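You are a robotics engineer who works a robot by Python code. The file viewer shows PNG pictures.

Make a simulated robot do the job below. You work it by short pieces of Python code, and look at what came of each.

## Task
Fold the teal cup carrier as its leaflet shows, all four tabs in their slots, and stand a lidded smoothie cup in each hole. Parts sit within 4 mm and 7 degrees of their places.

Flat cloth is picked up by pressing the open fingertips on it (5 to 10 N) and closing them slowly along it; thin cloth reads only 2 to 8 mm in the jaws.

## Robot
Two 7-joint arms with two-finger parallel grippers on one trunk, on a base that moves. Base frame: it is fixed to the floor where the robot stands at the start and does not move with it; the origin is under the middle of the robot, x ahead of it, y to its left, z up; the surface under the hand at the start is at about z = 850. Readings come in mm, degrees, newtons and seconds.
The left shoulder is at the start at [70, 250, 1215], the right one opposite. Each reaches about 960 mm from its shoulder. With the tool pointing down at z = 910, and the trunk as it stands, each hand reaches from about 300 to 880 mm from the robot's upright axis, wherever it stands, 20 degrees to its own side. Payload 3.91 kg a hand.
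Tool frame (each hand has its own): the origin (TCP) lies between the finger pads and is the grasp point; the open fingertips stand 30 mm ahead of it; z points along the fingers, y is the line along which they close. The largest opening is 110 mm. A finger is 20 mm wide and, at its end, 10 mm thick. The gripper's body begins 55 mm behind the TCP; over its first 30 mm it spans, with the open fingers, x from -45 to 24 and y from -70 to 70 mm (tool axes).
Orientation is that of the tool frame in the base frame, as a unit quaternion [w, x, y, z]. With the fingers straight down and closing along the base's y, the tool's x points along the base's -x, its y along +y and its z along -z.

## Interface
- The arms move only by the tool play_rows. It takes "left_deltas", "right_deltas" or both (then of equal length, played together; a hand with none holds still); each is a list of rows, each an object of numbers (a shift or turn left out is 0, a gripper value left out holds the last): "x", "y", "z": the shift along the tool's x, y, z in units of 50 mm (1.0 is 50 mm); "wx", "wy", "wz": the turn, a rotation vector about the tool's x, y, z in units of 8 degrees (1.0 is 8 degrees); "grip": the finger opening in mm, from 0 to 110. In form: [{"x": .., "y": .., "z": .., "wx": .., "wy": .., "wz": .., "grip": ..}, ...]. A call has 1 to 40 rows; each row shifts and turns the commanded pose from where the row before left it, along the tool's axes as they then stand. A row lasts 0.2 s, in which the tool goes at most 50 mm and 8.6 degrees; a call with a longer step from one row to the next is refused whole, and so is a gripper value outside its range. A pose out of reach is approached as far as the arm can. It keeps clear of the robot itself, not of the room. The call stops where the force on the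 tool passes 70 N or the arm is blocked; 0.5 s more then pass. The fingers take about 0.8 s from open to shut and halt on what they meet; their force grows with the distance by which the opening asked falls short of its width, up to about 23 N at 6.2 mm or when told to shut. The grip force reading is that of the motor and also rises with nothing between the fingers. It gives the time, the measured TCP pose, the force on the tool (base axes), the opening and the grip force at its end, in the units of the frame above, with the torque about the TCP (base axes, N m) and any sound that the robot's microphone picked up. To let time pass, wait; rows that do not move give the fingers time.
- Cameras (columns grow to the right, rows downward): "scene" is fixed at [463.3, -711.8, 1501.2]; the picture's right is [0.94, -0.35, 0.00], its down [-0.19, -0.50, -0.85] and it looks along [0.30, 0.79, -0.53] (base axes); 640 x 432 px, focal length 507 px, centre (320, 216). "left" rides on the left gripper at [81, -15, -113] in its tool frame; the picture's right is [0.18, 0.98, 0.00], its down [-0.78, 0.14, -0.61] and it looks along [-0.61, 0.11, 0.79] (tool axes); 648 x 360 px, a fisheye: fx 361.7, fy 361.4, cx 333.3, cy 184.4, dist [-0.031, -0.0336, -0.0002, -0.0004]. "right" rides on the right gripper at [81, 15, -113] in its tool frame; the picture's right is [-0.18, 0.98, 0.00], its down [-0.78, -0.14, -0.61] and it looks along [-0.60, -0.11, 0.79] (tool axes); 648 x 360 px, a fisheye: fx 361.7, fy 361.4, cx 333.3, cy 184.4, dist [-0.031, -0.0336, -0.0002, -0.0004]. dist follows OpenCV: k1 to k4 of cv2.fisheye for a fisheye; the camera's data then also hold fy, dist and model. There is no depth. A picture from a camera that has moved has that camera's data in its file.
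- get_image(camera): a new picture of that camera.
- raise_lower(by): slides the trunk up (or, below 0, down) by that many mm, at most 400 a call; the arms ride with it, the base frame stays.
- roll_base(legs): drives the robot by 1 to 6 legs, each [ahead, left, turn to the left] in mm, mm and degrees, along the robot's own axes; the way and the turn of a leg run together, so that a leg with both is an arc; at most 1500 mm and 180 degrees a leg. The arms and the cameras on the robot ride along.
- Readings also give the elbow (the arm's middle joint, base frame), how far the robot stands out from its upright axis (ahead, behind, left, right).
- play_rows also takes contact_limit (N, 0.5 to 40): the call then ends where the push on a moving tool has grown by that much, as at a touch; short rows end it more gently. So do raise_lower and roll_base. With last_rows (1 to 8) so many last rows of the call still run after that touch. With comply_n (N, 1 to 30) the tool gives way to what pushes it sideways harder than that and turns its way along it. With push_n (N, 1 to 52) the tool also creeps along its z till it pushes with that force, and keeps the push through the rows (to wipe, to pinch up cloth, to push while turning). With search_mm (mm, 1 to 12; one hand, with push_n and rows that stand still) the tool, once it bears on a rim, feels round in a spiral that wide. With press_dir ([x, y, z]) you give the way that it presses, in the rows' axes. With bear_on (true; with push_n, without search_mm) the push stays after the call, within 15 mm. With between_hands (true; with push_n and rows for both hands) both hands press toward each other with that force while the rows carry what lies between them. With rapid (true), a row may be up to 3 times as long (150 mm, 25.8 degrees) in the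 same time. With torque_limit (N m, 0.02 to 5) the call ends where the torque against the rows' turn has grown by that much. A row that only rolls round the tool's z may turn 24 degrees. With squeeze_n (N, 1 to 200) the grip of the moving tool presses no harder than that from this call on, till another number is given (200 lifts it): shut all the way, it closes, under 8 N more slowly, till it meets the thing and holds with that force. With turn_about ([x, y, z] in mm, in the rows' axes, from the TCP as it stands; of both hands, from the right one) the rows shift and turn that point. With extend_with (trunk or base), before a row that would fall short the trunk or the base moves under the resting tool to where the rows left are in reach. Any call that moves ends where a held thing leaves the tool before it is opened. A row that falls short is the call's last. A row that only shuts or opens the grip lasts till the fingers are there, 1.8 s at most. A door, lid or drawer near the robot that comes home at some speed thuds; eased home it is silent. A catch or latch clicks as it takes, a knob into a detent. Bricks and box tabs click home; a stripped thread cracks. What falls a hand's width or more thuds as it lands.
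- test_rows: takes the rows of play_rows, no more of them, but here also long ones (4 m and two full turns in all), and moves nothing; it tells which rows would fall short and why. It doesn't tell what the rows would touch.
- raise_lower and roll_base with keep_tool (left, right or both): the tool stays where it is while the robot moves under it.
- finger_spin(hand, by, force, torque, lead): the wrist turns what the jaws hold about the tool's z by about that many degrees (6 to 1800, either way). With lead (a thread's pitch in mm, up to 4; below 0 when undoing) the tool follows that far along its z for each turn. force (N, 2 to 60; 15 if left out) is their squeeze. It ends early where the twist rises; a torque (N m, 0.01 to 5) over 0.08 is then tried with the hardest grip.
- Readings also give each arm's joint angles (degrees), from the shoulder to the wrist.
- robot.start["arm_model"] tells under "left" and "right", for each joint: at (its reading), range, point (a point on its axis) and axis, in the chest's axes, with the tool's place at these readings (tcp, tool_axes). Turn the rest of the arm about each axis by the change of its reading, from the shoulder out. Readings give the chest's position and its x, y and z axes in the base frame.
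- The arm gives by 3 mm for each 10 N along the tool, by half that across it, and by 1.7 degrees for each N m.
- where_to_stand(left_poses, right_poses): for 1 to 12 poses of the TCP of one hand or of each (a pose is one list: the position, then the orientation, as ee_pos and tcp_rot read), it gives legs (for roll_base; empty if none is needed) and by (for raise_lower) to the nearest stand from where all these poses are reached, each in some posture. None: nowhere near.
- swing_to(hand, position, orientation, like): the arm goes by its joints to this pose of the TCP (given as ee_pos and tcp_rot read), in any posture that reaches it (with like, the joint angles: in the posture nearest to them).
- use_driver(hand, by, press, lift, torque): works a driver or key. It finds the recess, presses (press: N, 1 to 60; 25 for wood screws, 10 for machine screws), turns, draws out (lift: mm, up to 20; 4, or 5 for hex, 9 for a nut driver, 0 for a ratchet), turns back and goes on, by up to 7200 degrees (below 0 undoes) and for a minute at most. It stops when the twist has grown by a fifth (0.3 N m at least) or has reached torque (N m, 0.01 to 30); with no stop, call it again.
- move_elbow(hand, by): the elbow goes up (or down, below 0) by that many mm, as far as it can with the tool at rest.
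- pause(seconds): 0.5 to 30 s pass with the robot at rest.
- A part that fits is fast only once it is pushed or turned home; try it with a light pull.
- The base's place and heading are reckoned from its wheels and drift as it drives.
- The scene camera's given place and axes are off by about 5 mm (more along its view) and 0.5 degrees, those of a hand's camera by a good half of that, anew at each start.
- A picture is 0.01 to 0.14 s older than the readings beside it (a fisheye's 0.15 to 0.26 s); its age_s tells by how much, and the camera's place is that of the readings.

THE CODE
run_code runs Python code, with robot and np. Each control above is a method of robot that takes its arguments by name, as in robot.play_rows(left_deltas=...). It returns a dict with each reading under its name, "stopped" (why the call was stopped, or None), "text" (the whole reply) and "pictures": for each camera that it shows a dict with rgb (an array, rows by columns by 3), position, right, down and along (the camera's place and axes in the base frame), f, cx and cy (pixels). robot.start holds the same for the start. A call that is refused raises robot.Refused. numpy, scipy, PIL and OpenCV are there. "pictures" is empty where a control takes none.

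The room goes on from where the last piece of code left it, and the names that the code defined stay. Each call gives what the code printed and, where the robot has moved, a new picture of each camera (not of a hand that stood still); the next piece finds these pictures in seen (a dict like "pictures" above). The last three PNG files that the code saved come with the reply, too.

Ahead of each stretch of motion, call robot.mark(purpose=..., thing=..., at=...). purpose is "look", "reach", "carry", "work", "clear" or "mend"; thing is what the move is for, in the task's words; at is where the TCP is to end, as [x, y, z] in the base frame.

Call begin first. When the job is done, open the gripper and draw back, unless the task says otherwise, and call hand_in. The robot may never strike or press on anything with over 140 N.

Request:
begin()

```text
The code runs in /workdir/runs/start0.
time: 0.0
left_ee_pos: [568.2, 345.4, 1169.3]
left_tcp_rot: [0.0, -0.001, 1.0, -0.001]
left_wrist_force: [-0.5, -0.2, -0.1]
left_wrist_torque: [0.0, -0.01, 0.02]
left_finger_gap: 109.8
left_grip_force: 0.0
left_joint angles: [93.1, 57.0, -71.9, 100.5, 95.7, -109.9, 44.9]
left_elbow: [303.1, 576.7, 1232.9]
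right_ee_pos: [495.0, -76.7, 1108.4]
right_tcp_rot: [0.0, 0.0, 1.0, -0.001]
right_wrist_force: [-0.1, -0.1, 0.5]
right_wrist_torque: [-0.01, 0.01, -0.02]
right_finger_gap: 110.2
right_grip_force: 0.1
right_joint angles: [109.9, 30.7, -99.8, 112.5, -74.1, 84.2, -100.4]
right_elbow: [404.0, -436.0, 1331.9]
trunk travel left (down, up): [-650.0, 290.0]
robot x, y, heading: [-2.1, -0.6, -0.0]
stands out: [625.0, 290.0, 657.0, 508.0]
chest position: [5.2, -0.1, 1214.8]
chest axes: [[1.0, 0.0, -0.0039], [0.0, 1.0, -0.0009], [0.0039, 0.0009, 1.0]]
at 0 s; pictures: scene, right, left
```

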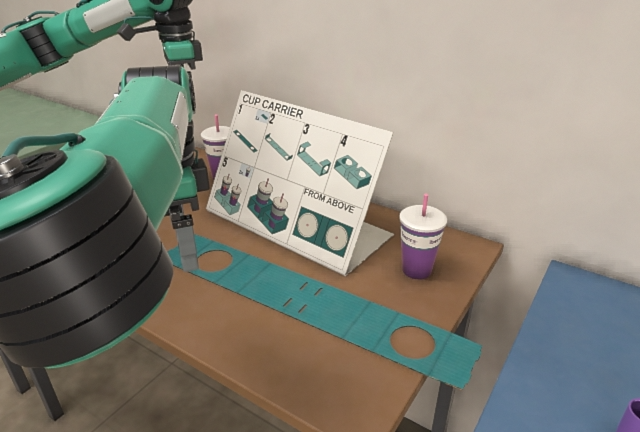

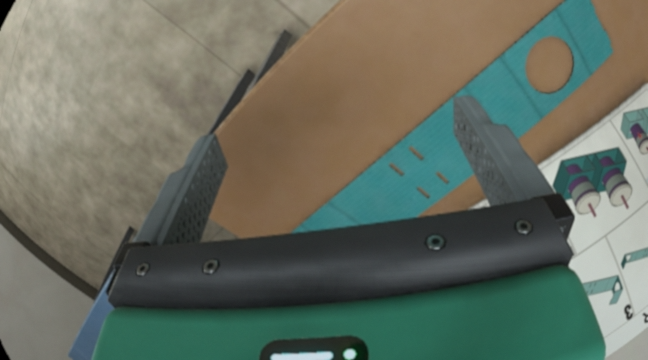

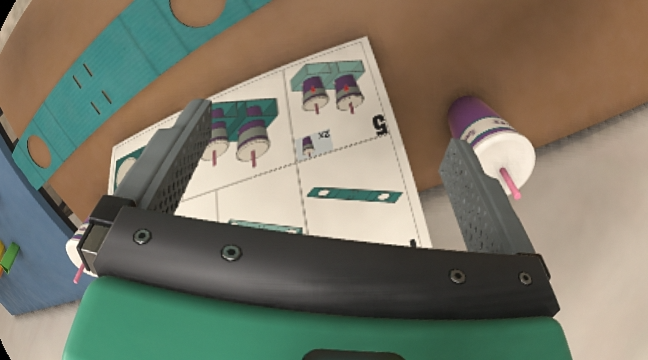

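```python
from PIL import Image
import cv2, json
S=robot.start
print(S.keys())
print(S['text'])
for k,p in S['pictures'].items():
    print(k,{a:b for a,b in p.items() if a!='rgb'})
im=S['pictures']['scene']['rgb']
Image.fromarray(im[80:290,190:410]).resize((1320,1260),Image.LANCZOS).save('a.png')
Image.fromarray(im[210:400,150:500]).resize((1400,760),Image.LANCZOS).save('b.png')
Image.fromarray(S['pictures']['left']['rgb']).resize((1620,900),Image.LANCZOS).save('c.png')
print(S['arm_model'])
```

```text
dict_keys(['stopped', 'text', 'time', 'left_ee_pos', 'left_tcp_rot', 'left_wrist_force', 'left_wrist_torque', 'left_finger_gap', 'left_grip_force', 'left_joint angles', 'left_elbow', 'right_ee_pos', 'right_tcp_rot', 'right_wrist_force', 'right_wrist_torque', 'right_finger_gap', 'right_grip_force', 'right_joint angles', 'right_elbow', 'trunk travel left (down, up)', 'robot x, y, heading', 'stands out', 'chest position', 'chest axes', 'pictures', 'arm_model'])
time: 0.0
left_ee_pos: [568.2, 345.4, 1169.3]
left_tcp_rot: [0.0, -0.001, 1.0, -0.001]
left_wrist_force: [-0.5, -0.2, -0.1]
left_wrist_torque: [0.0, -0.01, 0.02]
left_finger_gap: 109.8
left_grip_force: 0.0
left_joint angles: [93.1, 57.0, -71.9, 100.5, 95.7, -109.9, 44.9]
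left_elbow: [303.1, 576.7, 1232.9]
right_ee_pos: [495.0, -76.7, 1108.4]
right_tcp_rot: [0.0, 0.0, 1.0, -0.001]
right_wrist_force: [-0.1, -0.1, 0.5]
right_wrist_torque: [-0.01, 0.01, -0.02]
right_finger_gap: 110.2
right_grip_force: 0.1
right_joint angles: [109.9, 30.7, -99.8, 112.5, -74.1, 84.2, -100.4]
right_elbow: [404.0, -436.0, 1331.9]
trunk travel left (down, up): [-650.0, 290.0]
robot x, y, heading: [-2.1, -0.6, -0.0]
stands out: [625.0, 290.0, 657.0, 508.0]
chest position: [5.2, -0.1, 1214.8]
chest axes: [[1.0, 0.0, -0.0039], [0.0, 1.0, -0.0009], [0.0039, 0.0009, 1.0]]
scene {'position': array([ 463.3, -711.8, 1501.2]), 'right': array([ 0.9356, -0.3531,  0.    ]), 'down': array([-0.1878, -0.4976, -0.8468]), 'along': array([ 0.299 ,  0.7923, -0.5319]), 'f': 506.9, 'cx': 320.0, 'cy': 216.0, 'age_s': 0.022}
right {'position': array([ 414.6,  -61.5, 1221.2]), 'right': array([ 1.814e-01,  9.834e-01, -9.000e-04]), 'down': array([ 0.7762, -0.1427,  0.6141]), 'along': array([ 0.6038, -0.1121, -0.7892]), 'f': 361.7, 'cx': 333.3, 'cy': 184.4, 'fy': 361.4, 'dist': array([-0.031 , -0.0336, -0.0002, -0.0004]), 'model': 'fisheye', 'age_s': 0.204}
left {'position': array([ 488.6,  331.2, 1282.4]), 'right': array([-0.1803,  0.9836, -0.0021]), 'down': array([0.7764, 0.1436, 0.6136]), 'along': array([ 0.6039,  0.109 , -0.7896]), 'f': 361.7, 'cx': 333.3, 'cy': 184.4, 'fy': 361.4, 'dist': array([-0.031 , -0.0336, -0.0002, -0.0004]), 'model': 'fisheye', 'age_s': 0.217}
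{'left': {'at': [93.09, 57.0, -71.93, 100.53, 95.67, -109.87, 44.87], 'range': [[-66.0, 170.0], [-23.0, 147.0], [-147.0, 147.0], [2.0, 144.0], [-164.0, 164.0], [-115.0, 115.0], [-172.0, 172.0]], 'point': [[65.3, 173.3, 0.7], [65.3, 248.9, 0.8], [130.5, 349.6, 4.7], [298.3, 574.0, 20.8], [390.7, 510.2, 63.4], [558.1, 343.4, 149.8], [558.4, 343.4, 94.8]], 'axis': [[0.0, -1.0, -0.0009], [-0.0577, -0.0009, 0.9983], [-0.5438, -0.8386, -0.0322], [0.3146, -0.1681, -0.9342], [-0.6656, 0.6627, -0.3434], [-0.7046, -0.7096, -0.0038], [-0.0053, -0.0001, 1.0]], 'slides': [False, False, False, False, False, False, False], 'tcp': [559.1, 343.5, -40.2], 'tool_axes': [[-1.0, -0.0013, -0.0053], [-0.0013, 1.0, 0.0001], [0.0053, 0.0001, -1.0]]}, 'right': {'at': [109.92, 30.71, -99.75, 112.49, -74.12, 84.18, -100.43], 'range': [[-66.0, 170.0], [-23.0, 147.0], [-147.0, 147.0], [2.0, 144.0], [-164.0, 164.0], [-115.0, 115.0], [-172.0, 172.0]], 'point': [[65.3, -175.5, 0.4], [65.3, -251.1, 0.4], [162.1, -312.4, 35.8], [398.8, -438.5, 118.9], [439.2, -325.6, 112.7], [485.0, -79.5, 87.8], [485.3, -79.4, 32.8]], 'axis': [[0.0, -1.0, -0.0009], [0.3443, 0.0008, -0.9389], [0.8072, -0.5109, 0.2956], [-0.2581, 0.1448, 0.9552], [0.1817, 0.9783, -0.0992], [-0.9833, 0.1819, -0.0069], [0.0072, 0.0009, -1.0]], 'slides': [False, False, False, False, False, False, False], 'tcp': [486.3, -79.3, -102.2], 'tool_axes': [[-1.0, 0.0009, -0.0072], [0.0009, 1.0, 0.0009], [0.0072, 0.0009, -1.0]]}}
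at 0 s; pictures: a.png, b.png, c.png
```

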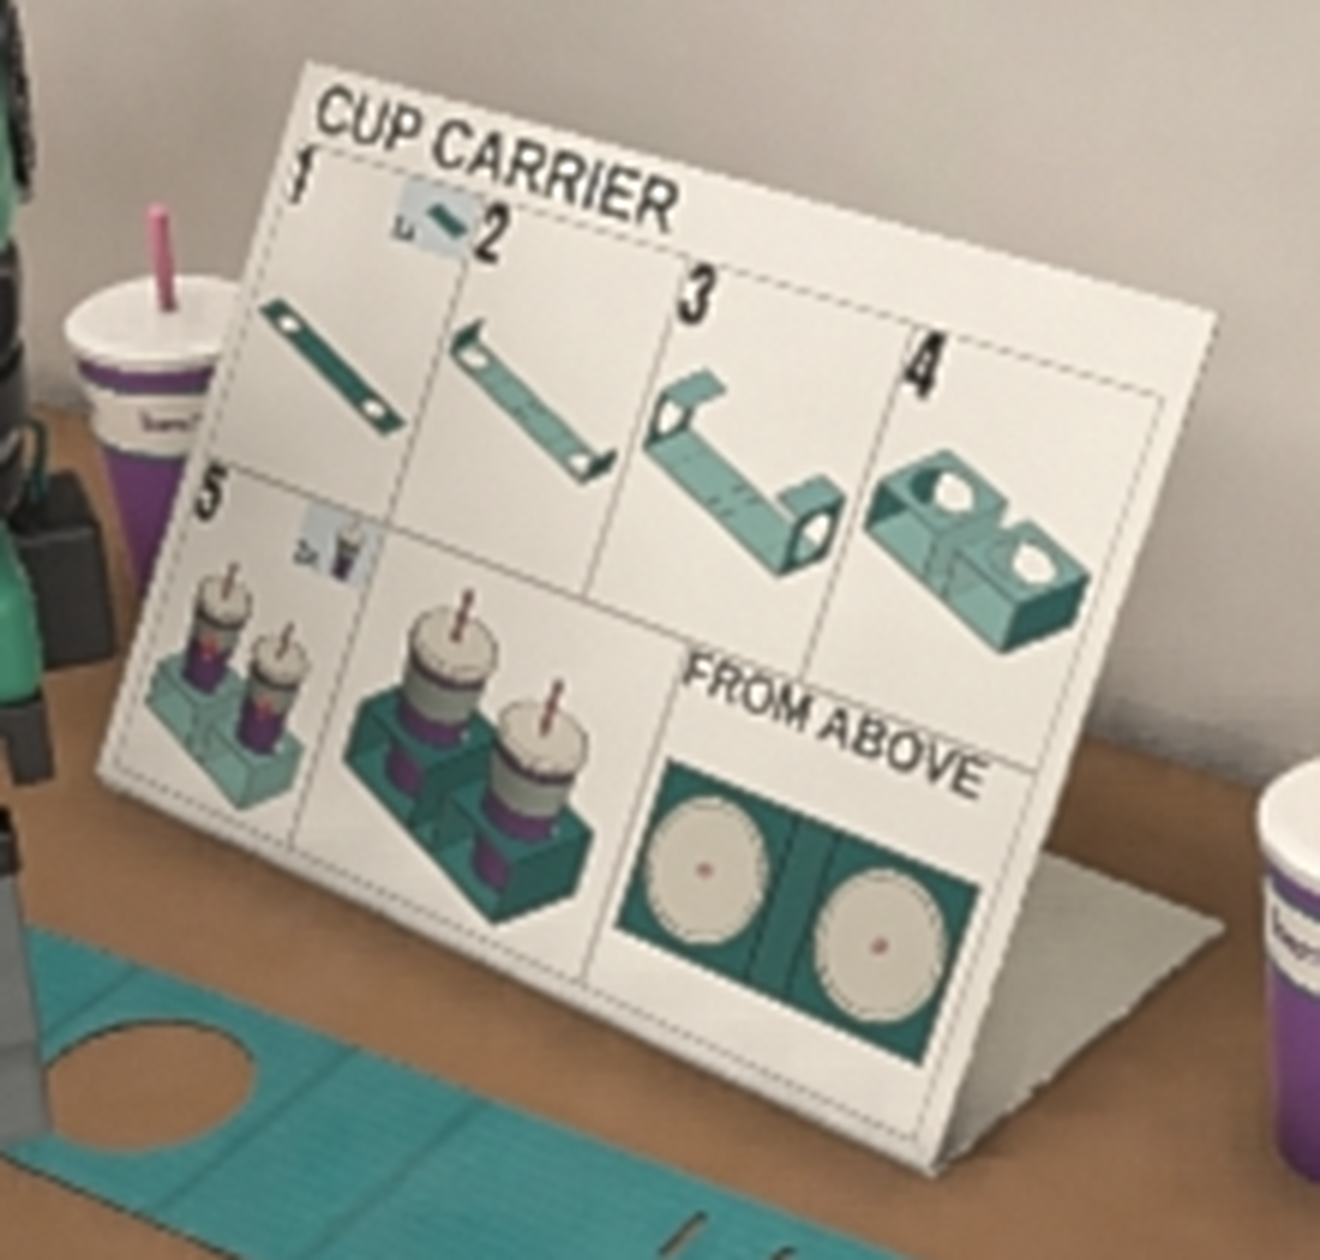

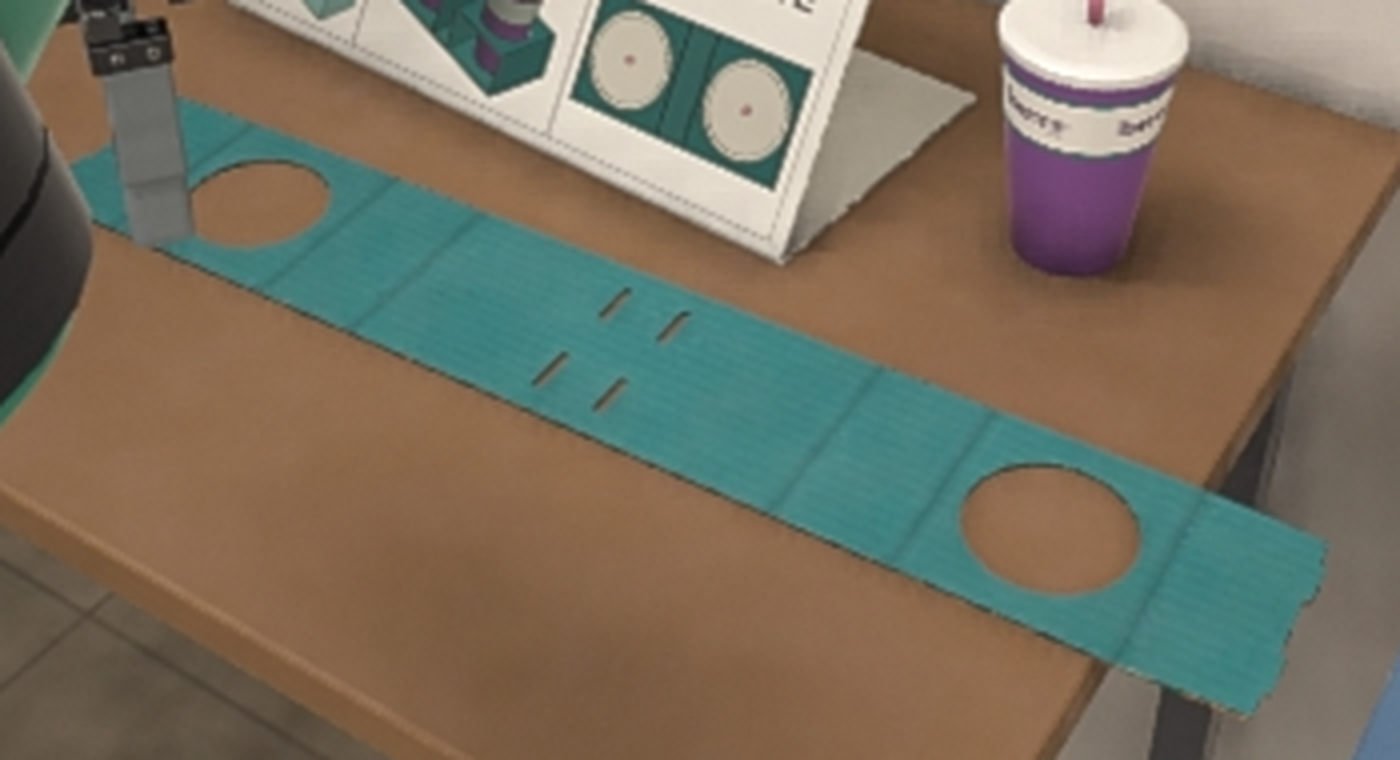

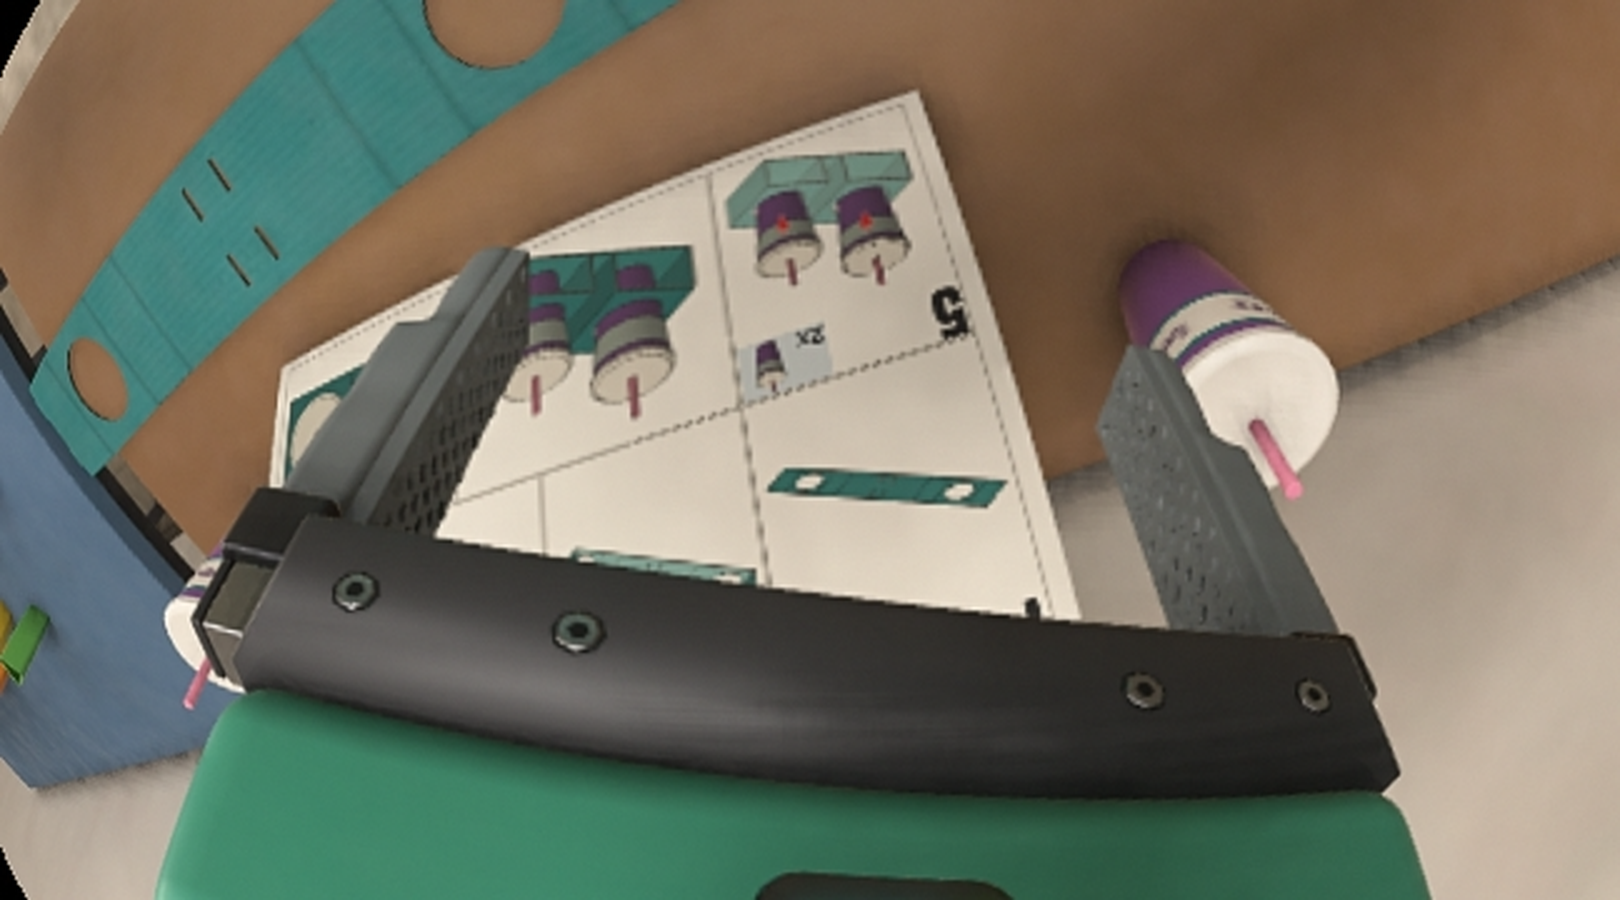

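```python
from scipy.spatial.transform import Rotation as Rot
from PIL import ImageDraw
def proj(p,P):
    P=np.asarray(P,float)
    d=P-np.asarray(p['position'])
    x=d@np.asarray(p['right']);y=d@np.asarray(p['down']);z=d@np.asarray(p['along'])
    if p.get('model')=='fisheye':
        r=np.hypot(x,y);th=np.arctan2(r,z);k=p['dist']
        thc=np.minimum(th,1.35)
        td=thc*(1+k[0]*thc**2+k[1]*thc**4+k[2]*thc**6+k[3]*thc**8)
        td=np.where(th>1.35,10,td)
        s=td/np.maximum(r,1e-9)
        return np.stack([p['cx']+p['f']*x*s,p['cy']+p['fy']*y*s],-1)
    z=np.where(z<1,1e-3,z)
    return np.stack([p['cx']+p['f']*x/z,p['cy']+p['f']*y/z],-1)
def ray(p,uv):
    u,v=uv
    if p.get('model')=='fisheye':
        a=(u-p['cx'])/p['f'];b=(v-p['cy'])/p['fy'];td=np.hypot(a,b);th=td;k=p['dist']
        for i in range(30):
            f=th*(1+k[0]*th**2+k[1]*th**4+k[2]*th**6+k[3]*th**8)-td
            th-=f/(1+3*k[0]*th**2+5*k[1]*th**4+7*k[2]*th**6+9*k[3]*th**8)
        s=np.sin(th)/max(td,1e-9);d=np.array([a*s,b*s,np.cos(th)])
    else:
        d=np.array([(u-p['cx'])/p['f'],(v-p['cy'])/p['f'],1])
    D=d[0]*np.asarray(p['right'])+d[1]*np.asarray(p['down'])+d[2]*np.asarray(p['along'])
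    return D/np.linalg.norm(D)
def onz(p,uv,z):
    D=ray(p,uv);o=np.asarray(p['position']);return o+D*(z-o[2])/D[2]
def tri(obs):
    A=np.zeros((3,3));b=np.zeros(3)
    for p,uv in obs:
        D=ray(p,uv);M=np.eye(3)-np.outer(D,D);A+=M;b+=M@np.asarray(p['position'])
    X=np.linalg.solve(A,b)
    return X,[np.round(proj(p,X)-uv,1) for p,uv in obs]
def ortho(p,O,U,V,ur,vr,s=2,grid=50):
    us=np.arange(ur[0],ur[1],1/s);vs=np.arange(vr[1],vr[0],-1/s)
    uu,vv=np.meshgrid(us,vs)
    P=np.asarray(O)+uu[...,None]*np.asarray(U)+vv[...,None]*np.asarray(V)
    m=proj(p,P).astype(np.float32)
    out=cv2.remap(np.ascontiguousarray(p['rgb']),m[...,0],m[...,1],cv2.INTER_CUBIC)
    I=Image.fromarray(out)
    if grid:
        d=ImageDraw.Draw(I)
        for u in np.arange(np.ceil(ur[0]/grid)*grid,ur[1],grid):
            d.text(((u-ur[0])*s+2,2),'%d'%u,fill=(255,255,0))
            for v in np.arange(np.ceil(vr[0]/grid)*grid,vr[1],grid):
                x=(u-ur[0])*s;y=(vr[1]-v)*s
                d.line([x-3,y,x+3,y],fill=(255,255,0));d.line([x,y-3,x,y+3],fill=(255,255,0))
        for v in np.arange(np.ceil(vr[0]/grid)*grid,vr[1],grid):
            d.text((2,(vr[1]-v)*s+2),'%d'%v,fill=(255,255,0))
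    return I
P0=S['pictures']
for k,n in zip(['scene','right','left'],'abc'):
    ortho(P0[k],[0,0,850],[1,0,0],[0,1,0],(100,1100),(-500,700),s=1,grid=100).save(n+'.png')
```

```text
at 0 s; pictures: a.png, b.png, c.png
```

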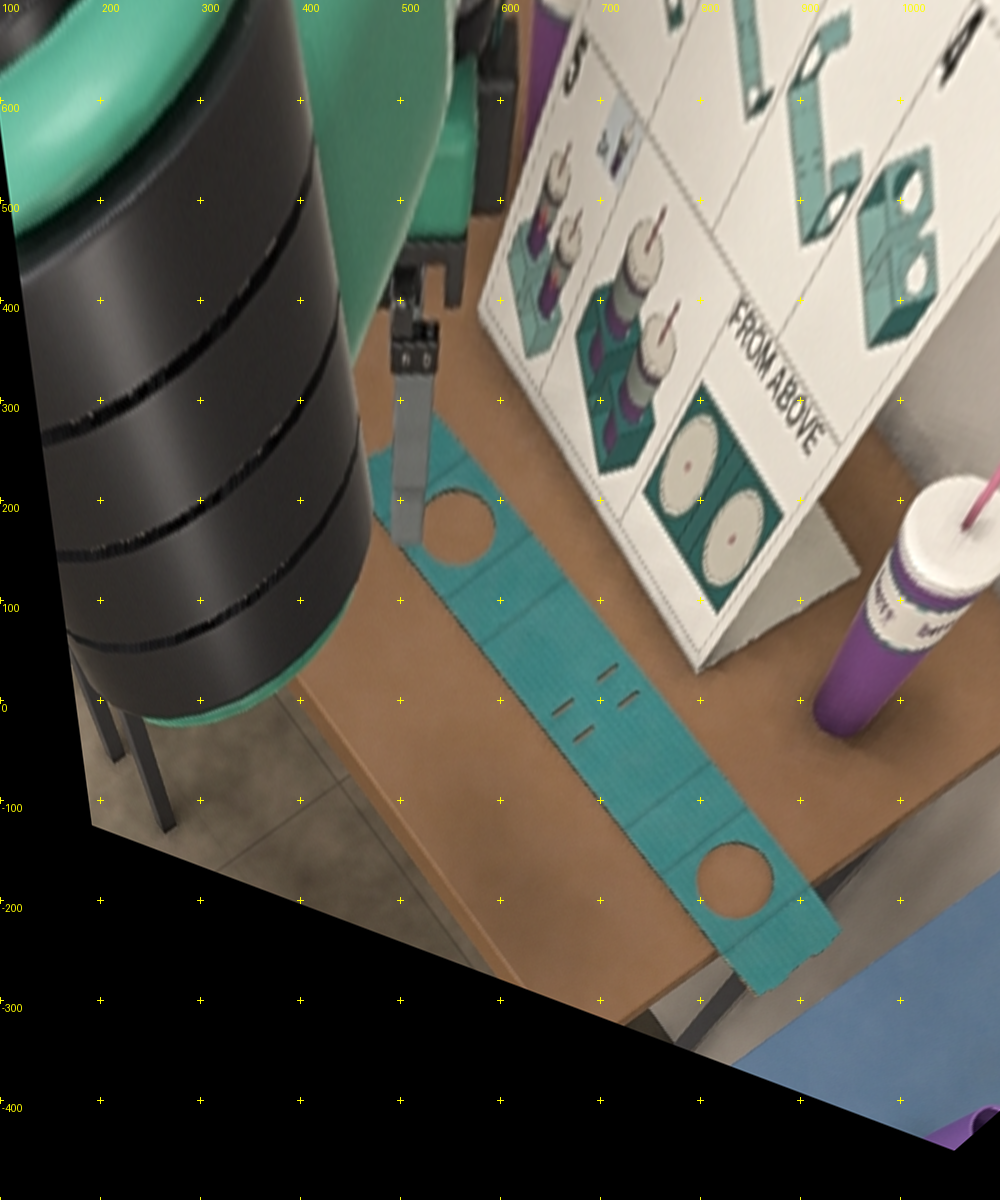

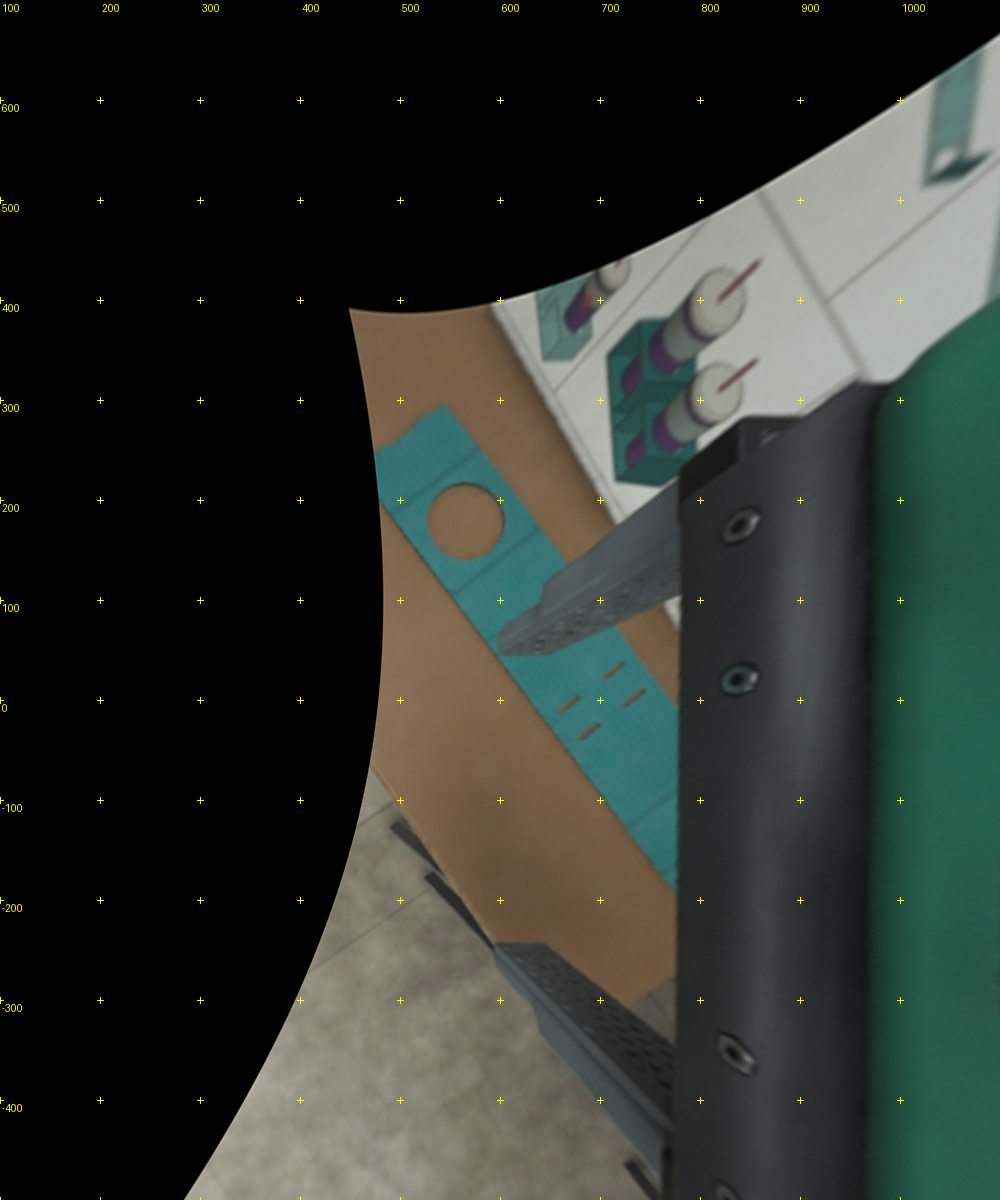

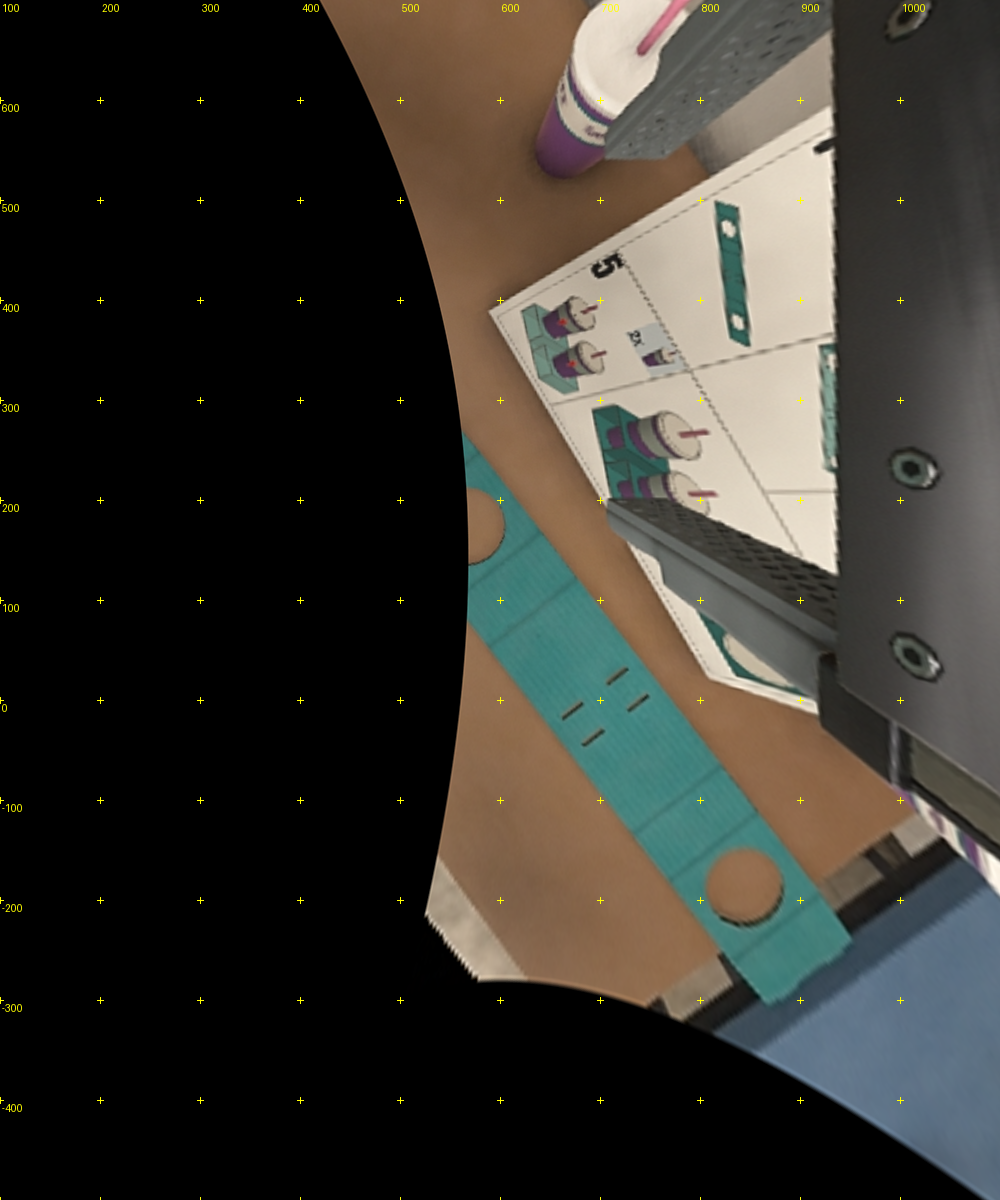

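```python
def pic(cam,n=6):
    ps=[]
    for i in range(n):
        r=robot.get_image(camera=cam)
        ps.append(r['pictures'][cam])
    p=dict(ps[-1]);p['rgb']=np.clip(np.mean([q['rgb'].astype(float) for q in ps],0)+.5,0,255).astype(np.uint8)
    return p
P0={k:pic(k) for k in ['scene','right','left']}
th=np.radians(37.8)
U0=np.array([np.sin(th),-np.cos(th),0]);V0=np.array([np.cos(th),np.sin(th),0]);C0=np.array([700,-3,850.])
ims=[ortho(P0[k],C0+[0,0,2],U0,V0,(-400,400),(-100,100),s=2.4,grid=50) for k in ['scene','right','left']]
W=Image.new('RGB',(ims[0].width,ims[0].height*3))
for i,I in enumerate(ims):W.paste(I,(0,i*I.height))
W.save('a.png')
Image.fromarray(P0['scene']['rgb'][100:200,225:385]).resize((1600,1000),Image.BICUBIC).save('b.png')
```

```text
at 0 s; pictures: a.png, b.png
```

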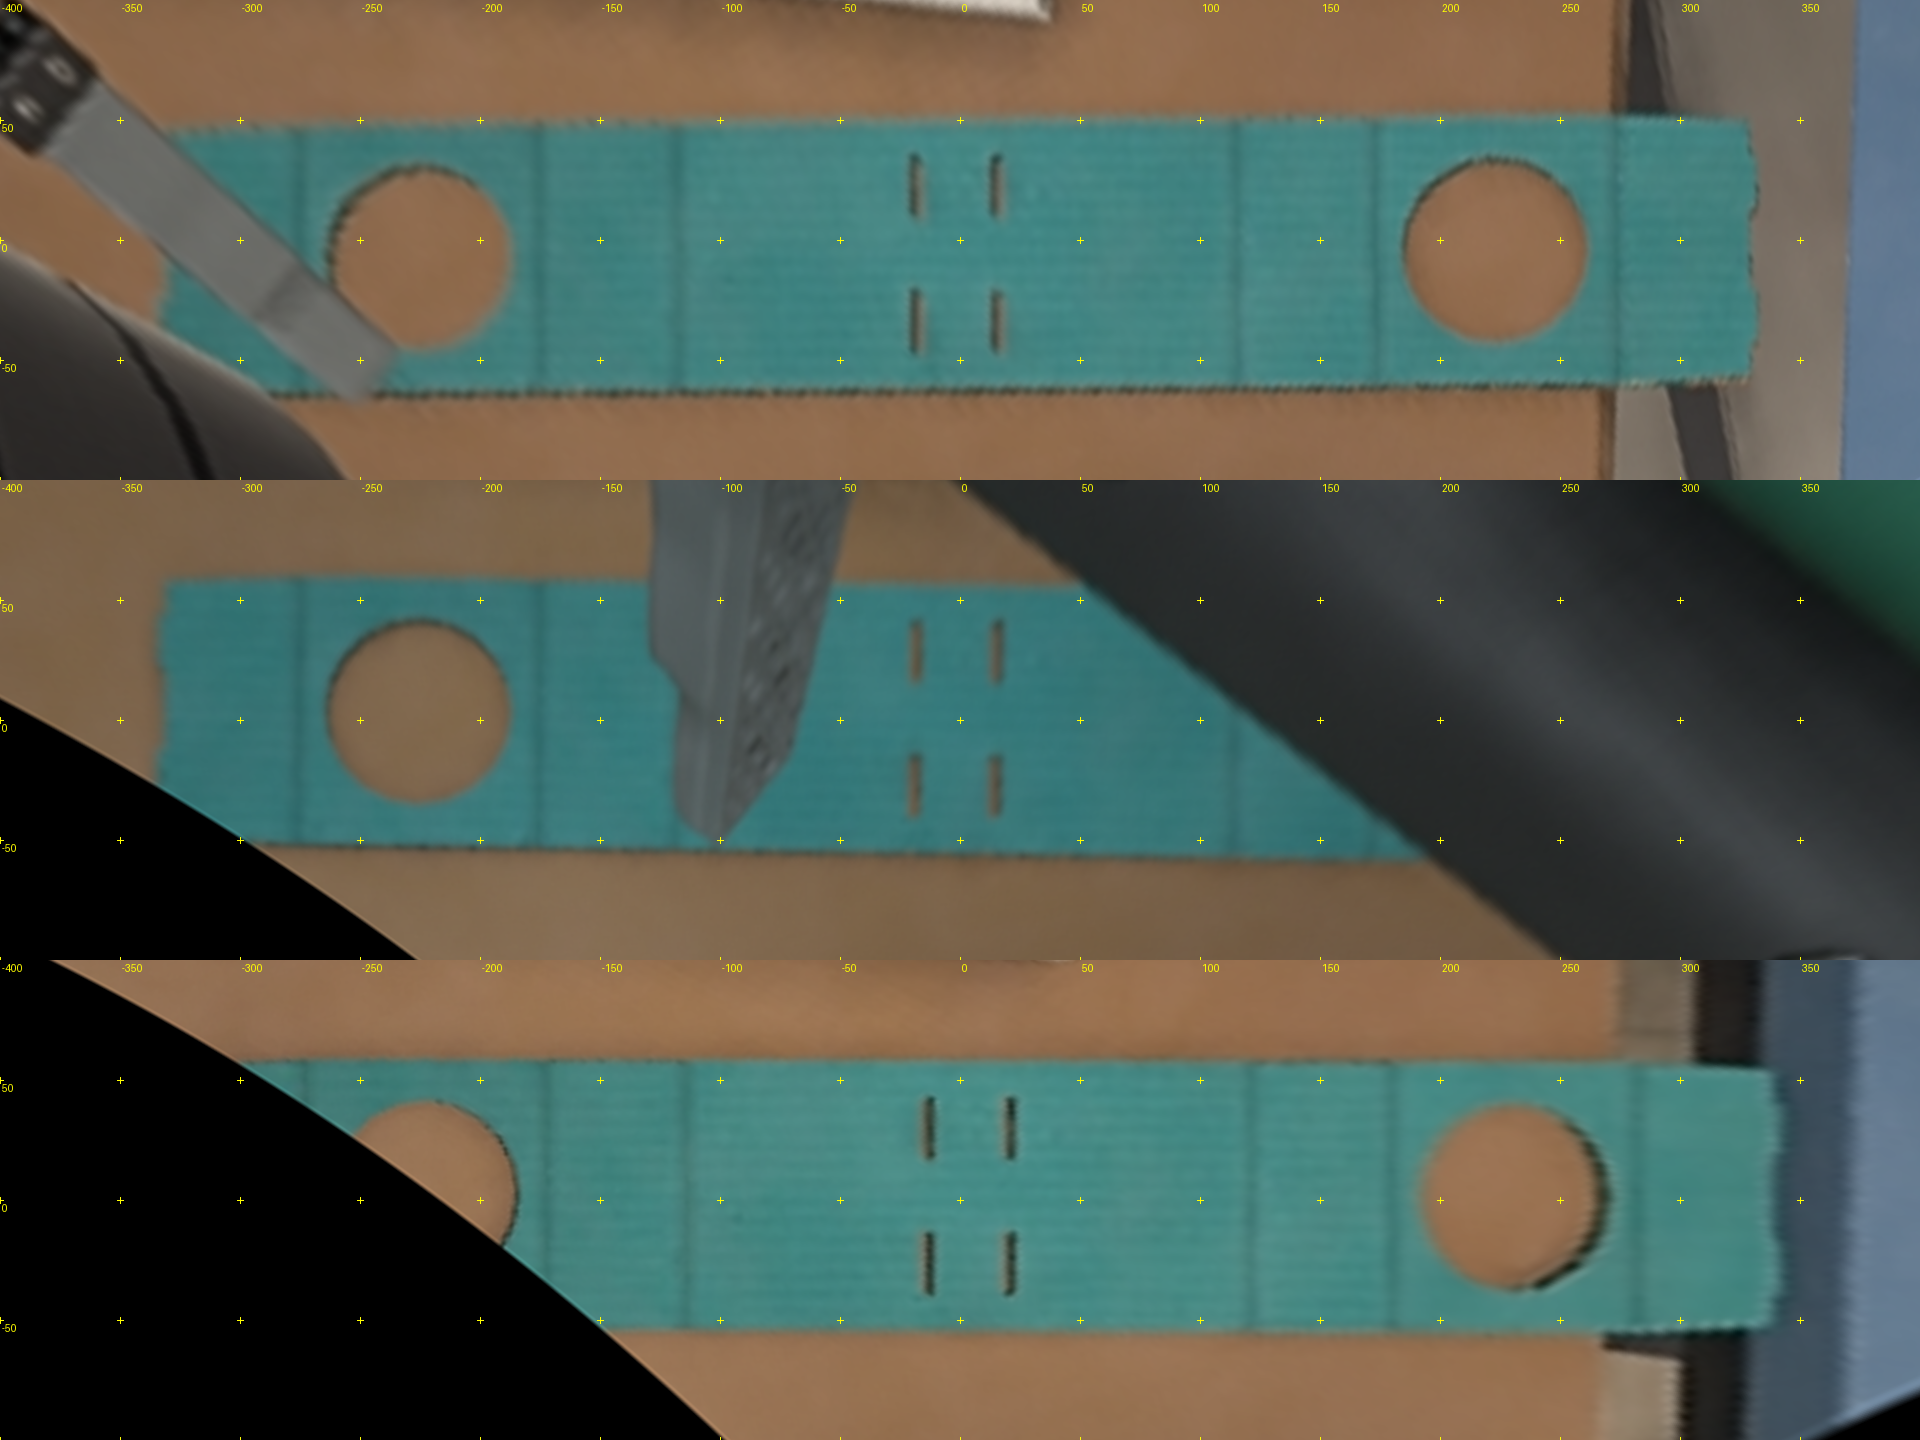

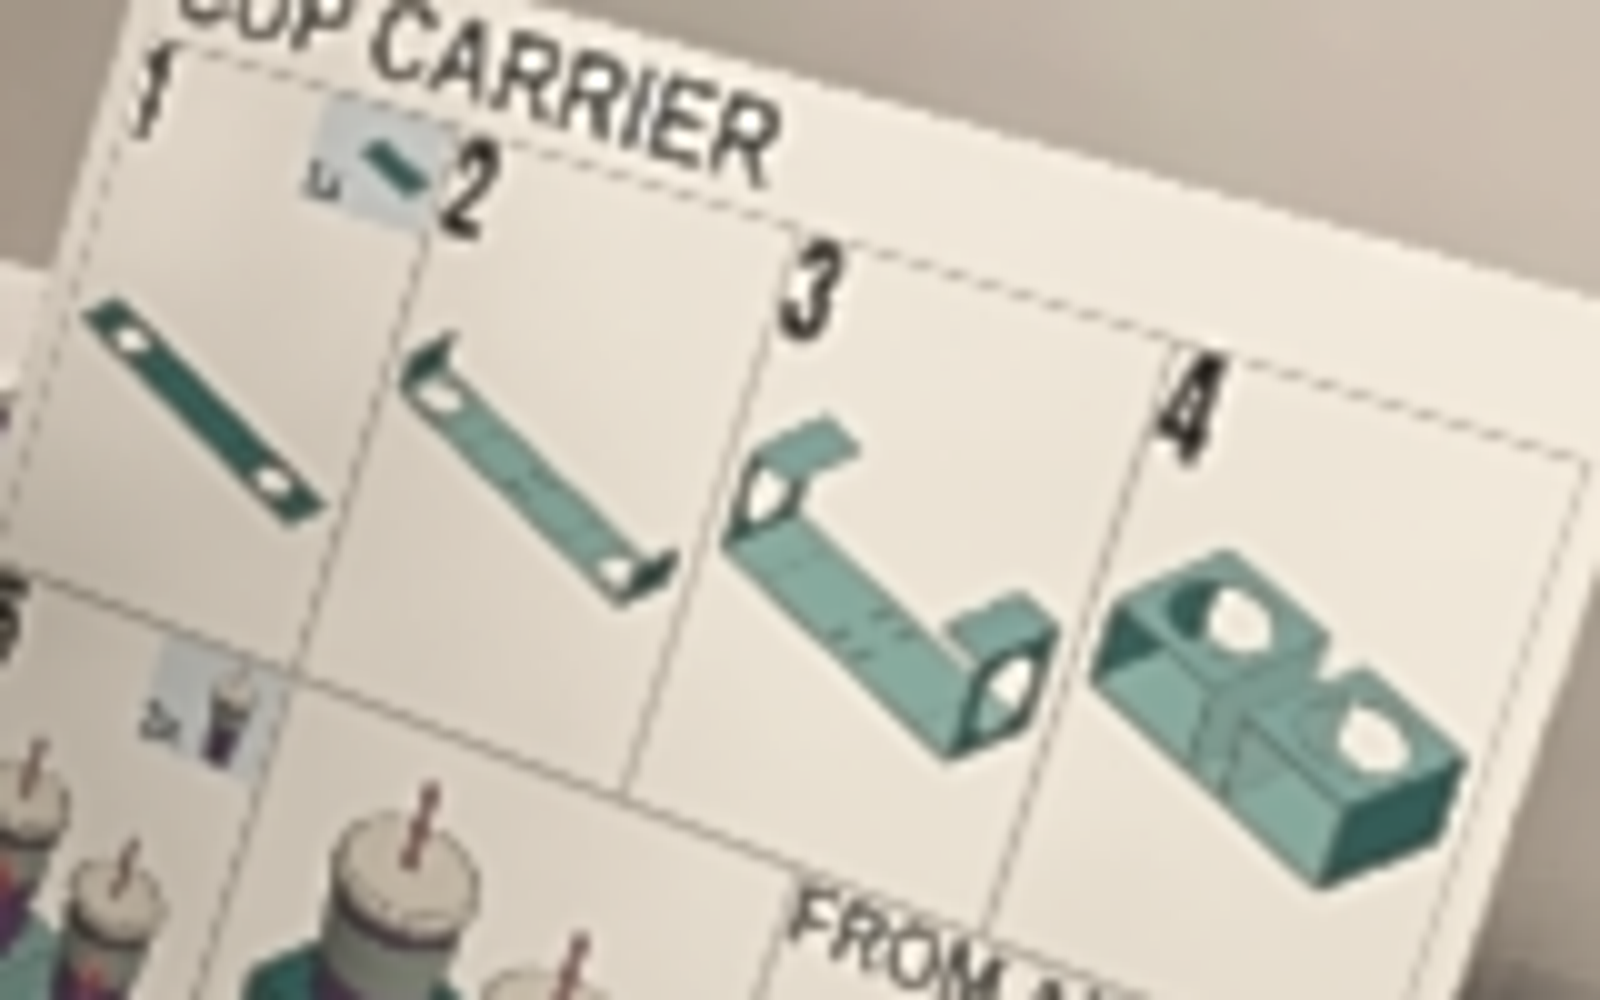

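```python
from scipy.optimize import least_squares
AM=S['arm_model']
def fk(h,q,full=False):
    m=AM[h];R=np.eye(3);t=np.zeros(3);pts=[]
    for i in range(7):
        a=np.array(m['axis'][i]);a/=np.linalg.norm(a);p=np.array(m['point'][i])
        pts.append(R@p+t)
        Ri=Rot.from_rotvec(a*np.radians(q[i]-m['at'][i])).as_matrix()
        t=R@(p-Ri@p)+t;R=R@Ri
    T=R@np.array(m['tcp'])+t;A=R@np.array(m['tool_axes']).T
    return (T,A,np.array(pts)) if full else (T,A)
def ik(h,T,A,q0,w=0.02,wl=1.0):
    rg=np.array(AM[h]['range']);mid=rg.mean(1);half=(rg[:,1]-rg[:,0])/2
    def f(q):
        t,a=fk(h,q)
        return np.r_[t-T,200*Rot.from_matrix(a@A.T).as_rotvec(),w*(q-q0),wl*((q-mid)/half)**3]
    r=least_squares(f,np.clip(q0,rg[:,0]+.1,rg[:,1]-.1),bounds=(rg[:,0],rg[:,1]))
    return r.x,np.linalg.norm(r.fun[:6])
LB,LW,LT,LE=116.5,58.5,100.,57.
def chain(t1,t2,t3,g=28):
    a1=np.radians(t1);a2=a1+np.radians(t2);a3=a2+np.radians(t3)
    c1=np.array([LB,0]);c2=c1+LW*np.array([np.cos(a1),np.sin(a1)]);c3=c2+LT*np.array([np.cos(a2),np.sin(a2)])
    return c3+g*np.array([np.cos(a3),np.sin(a3)]),a3
def foldpose(h,t,C,U,V,v=-55,g=28):
    sg=1 if h=='right' else -1
    (u,z),a=chain(*t,g=g);Z=np.cross(U,V)
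    e=sg*np.cos(a)*U+np.sin(a)*Z
    x=-e;return C+sg*u*U+v*V+z*Z,np.array([x,np.cross(V,x),V]).T
path=[(0,0,a) for a in range(0,90,15)]+[(0,a,90) for a in range(0,90,15)]+[(a,90,90) for a in range(0,91,15)]
Uc=np.array([0,-1.,0]);Vc=np.array([1.,0,0])
np.set_printoptions(precision=1,suppress=True,linewidth=160)
rng=np.random.default_rng(0)
for D,dz in [(680,-365),(680,-200),(680,-100),(750,-200),(750,-100),(620,-150)]:
  for h in ['right']:
    C=np.array([D+55,0,dz]);rg=np.array(AM[h]['range'])
    T,A=foldpose(h,path[9],C,Uc,Vc)
    sols=[]
    for k in range(10):
        q,e=ik(h,T,A,rng.uniform(rg[:,0]*.7,rg[:,1]*.7),w=0.001)
        if e<1 and not any(np.abs(q-s).max()<15 for s in sols):sols.append(q)
    for s in sols:
        out={9:(s,0)}
        for seq in [range(10,len(path)),range(8,-1,-1)]:
            q=s
            for i in seq:
                q,e=ik(h,*foldpose(h,path[i],C,Uc,Vc),q);out[i]=(q,e)
        if max(e for q,e in out.values())<1:
            print(D,dz,h)
            for i in [0,6,12,18]:print('   ',out[i][0],fk(h,out[i][0],True)[2][3])
```

```text
680 -365 right
    [ 4.9  7.4  0.  92.3  5.2 -7.4 92.1] [ 120.6 -302.2 -393. ]
    [  6.5  15.  -11.3  96.5 -36.4 -16.1  51.4] [ 130.1 -350.5 -382.2]
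    [ 27.4  27.3 -48.9 102.9 -42.9 -50.9 -13.1] [ 245.1 -420.6 -314.8]
    [ 40.5  16.3 -74.6  86.3 -48.6 -65.3 -85.1] [ 323.3 -344.6 -291.4]
680 -200 right
    [ 12.1   4.1   4.9 110.5  10.3 -33.3  84.3] [ 169.9 -280.8 -385.1]
    [ 16.6  23.2 -14.4 113.  -11.6 -39.1  35.2] [ 190.6 -403.9 -348. ]
    [ 45.2  31.8 -51.5 114.9 -20.2 -66.  -25.4] [ 322.2 -448.3 -235.3]
    [ 59.7  20.8 -80.2 102.4 -26.8 -78.2 -94.3] [ 396.7 -374.6 -187.6]
680 -100 right
    [ 21.5   2.1   6.8 116.6   9.4 -48.9  83.2] [ 231.9 -268.1 -363.5]
    [ 25.4  18.6  -9.1 118.   -0.5 -52.3  20.9] [ 247.8 -375.1 -333.9]
    [ 54.2  29.4 -46.6 117.   -8.9 -72.9 -34.7] [ 362.5 -434.8 -195.4]
    [ 71.9  21.5 -80.4 107.1 -14.2 -83.3 -97.6] [ 427.5 -379.1 -112.9]
680 -100 right
    [ 21.    8.3   2.5 116.6   7.2 -47.9  92. ] [ 227.4 -309.5 -361.2]
    [ 30.7  34.8 -23.2 118.   -4.9 -53.1  43.7] [ 252.2 -472.6 -276.1]
    [ 65.2  36.3 -60.6 117.   -5.8 -74.5 -21.9] [ 372.1 -473.6 -129.2]
    [ 80.1  22.1 -89.6 107.1  -9.6 -85.  -89.5] [ 438.  -383.3  -63.2]
750 -200 right
    [ 20.9   6.9   1.2  97.9   7.3 -29.1  89.5] [ 227.2 -299.1 -362.8]
    [ 27.8  27.2 -23.5 100.3 -15.1 -36.4  46.6] [ 250.6 -426.6 -308.3]
    [ 56.6  32.2 -61.1 102.2 -17.6 -60.6 -16.3] [ 361.9 -449.2 -181.9]
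    [ 69.3  18.7 -88.   90.  -20.9 -71.8 -85.3] [ 426.5 -360.3 -133.9]
750 -100 right
    [ 29.    2.9   5.3 103.7   8.7 -43.5  83.5] [ 278.  -272.9 -338.3]
    [ 33.8  21.1 -15.  105.1  -1.5 -46.6  26.6] [ 291.3 -389.8 -299.8]
    [ 61.6  29.4 -52.6 104.1  -7.1 -64.9 -29.2] [ 385.2 -433.3 -157.3]
    [ 78.   19.7 -85.3  94.6 -10.5 -74.3 -91.7] [ 440.9 -367.3  -76.2]
750 -100 right
    [ 28.8  10.8  -1.6 103.7   5.7 -42.4  96. ] [ 273.4 -325.4 -333.7]
    [ 41.3  36.1 -32.6 105.1  -5.7 -47.7  50.7] [ 296.5 -477.9 -235.3]
    [ 73.2  35.  -68.5 104.1  -4.  -66.1 -15.9] [ 391.9 -464.9  -89.3]
    [ 85.2  19.7 -94.5  94.6  -6.3 -75.3 -84.2] [ 447.2 -367.4  -31.8]
620 -150 right
    [  9.2   2.3   7.4 124.   11.1 -44.   83. ] [ 150.3 -269.4 -390.6]
    [ 12.9  19.9  -8.  126.1  -4.6 -48.6  24.1] [ 170.2 -384.4 -362.5]
    [ 43.2  30.3 -45.6 126.6 -16.6 -75.3 -34.7] [ 317.7 -440.5 -246.3]
    [  57.9   21.1  -75.6  114.7  -25.9  -86.7 -103.4] [ 390.7 -376.8 -196.5]
at 0 s; pictures: none, as the robot has not moved
```

```python
def show(r,keys=None):
    print('stopped:',r.get('stopped'),'t',r.get('time'))
    for h in ['left','right']:
        if h+'_ee_pos' in r:
            print(h,'pos',r[h+'_ee_pos'],'q',r[h+'_tcp_rot'],'F',r.get(h+'_wrist_force'),'M',r.get(h+'_wrist_torque'),'gap',r.get(h+'_finger_gap'),'gf',r.get(h+'_grip_force'))
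            print('    j',r.get(h+'_joint angles'),'elb',r.get(h+'_elbow'))
    ex=[l for l in r['text'].split('\n') if not l.startswith(('left_','right_','time','trunk','stands','chest'))]
    print(' | '.join(ex))
Th=np.radians(36.2);d=np.array([-53.5+2.1,-485.5+.6])
c,s=np.cos(-Th/2),np.sin(-Th/2)
v=np.array([[c,-s],[s,c]])@d*(Th/2)/np.sin(Th/2)
print(v)
robot.mark(purpose='reach',thing='teal cup carrier',at=[790,-115,880])
last=robot.roll_base(legs=[[float(v[0]),float(v[1]),36.2]])
show(last);print(last['chest position'],last['chest axes'])
```

```text
[-202.9 -452.4]
stopped: None t 3.3
left pos [199.0, 128.8, 1170.4] q [-0.002, -0.311, 0.95, -0.002] F [0.2, 0.0, 0.4] M [-0.01, -0.01, 0.01] gap 109.8 gf 0.1
    j [93.1, 57.0, -71.9, 100.5, 95.7, -109.9, 44.8] elb [-149.2, 154.8, 1234.0]
right pos [390.6, -256.8, 1109.2] q [-0.001, -0.311, 0.951, -0.001] F [0.1, 1.2, 0.0] M [0.04, 0.0, 0.0] gap 110.2 gf 0.0
    j [109.9, 30.7, -99.8, 112.5, -74.1, 84.2, -100.5] elb [530.6, -601.2, 1332.8]
robot x, y, heading: [-50.9, -488.6, 36.0]
[-51.7, -482.7, 1214.6] [[0.8067, 0.5909, -0.0036], [-0.5909, 0.8067, -0.0005], [0.0026, 0.0025, 1.0]]
at 3 s; pictures: scene, right, left
```

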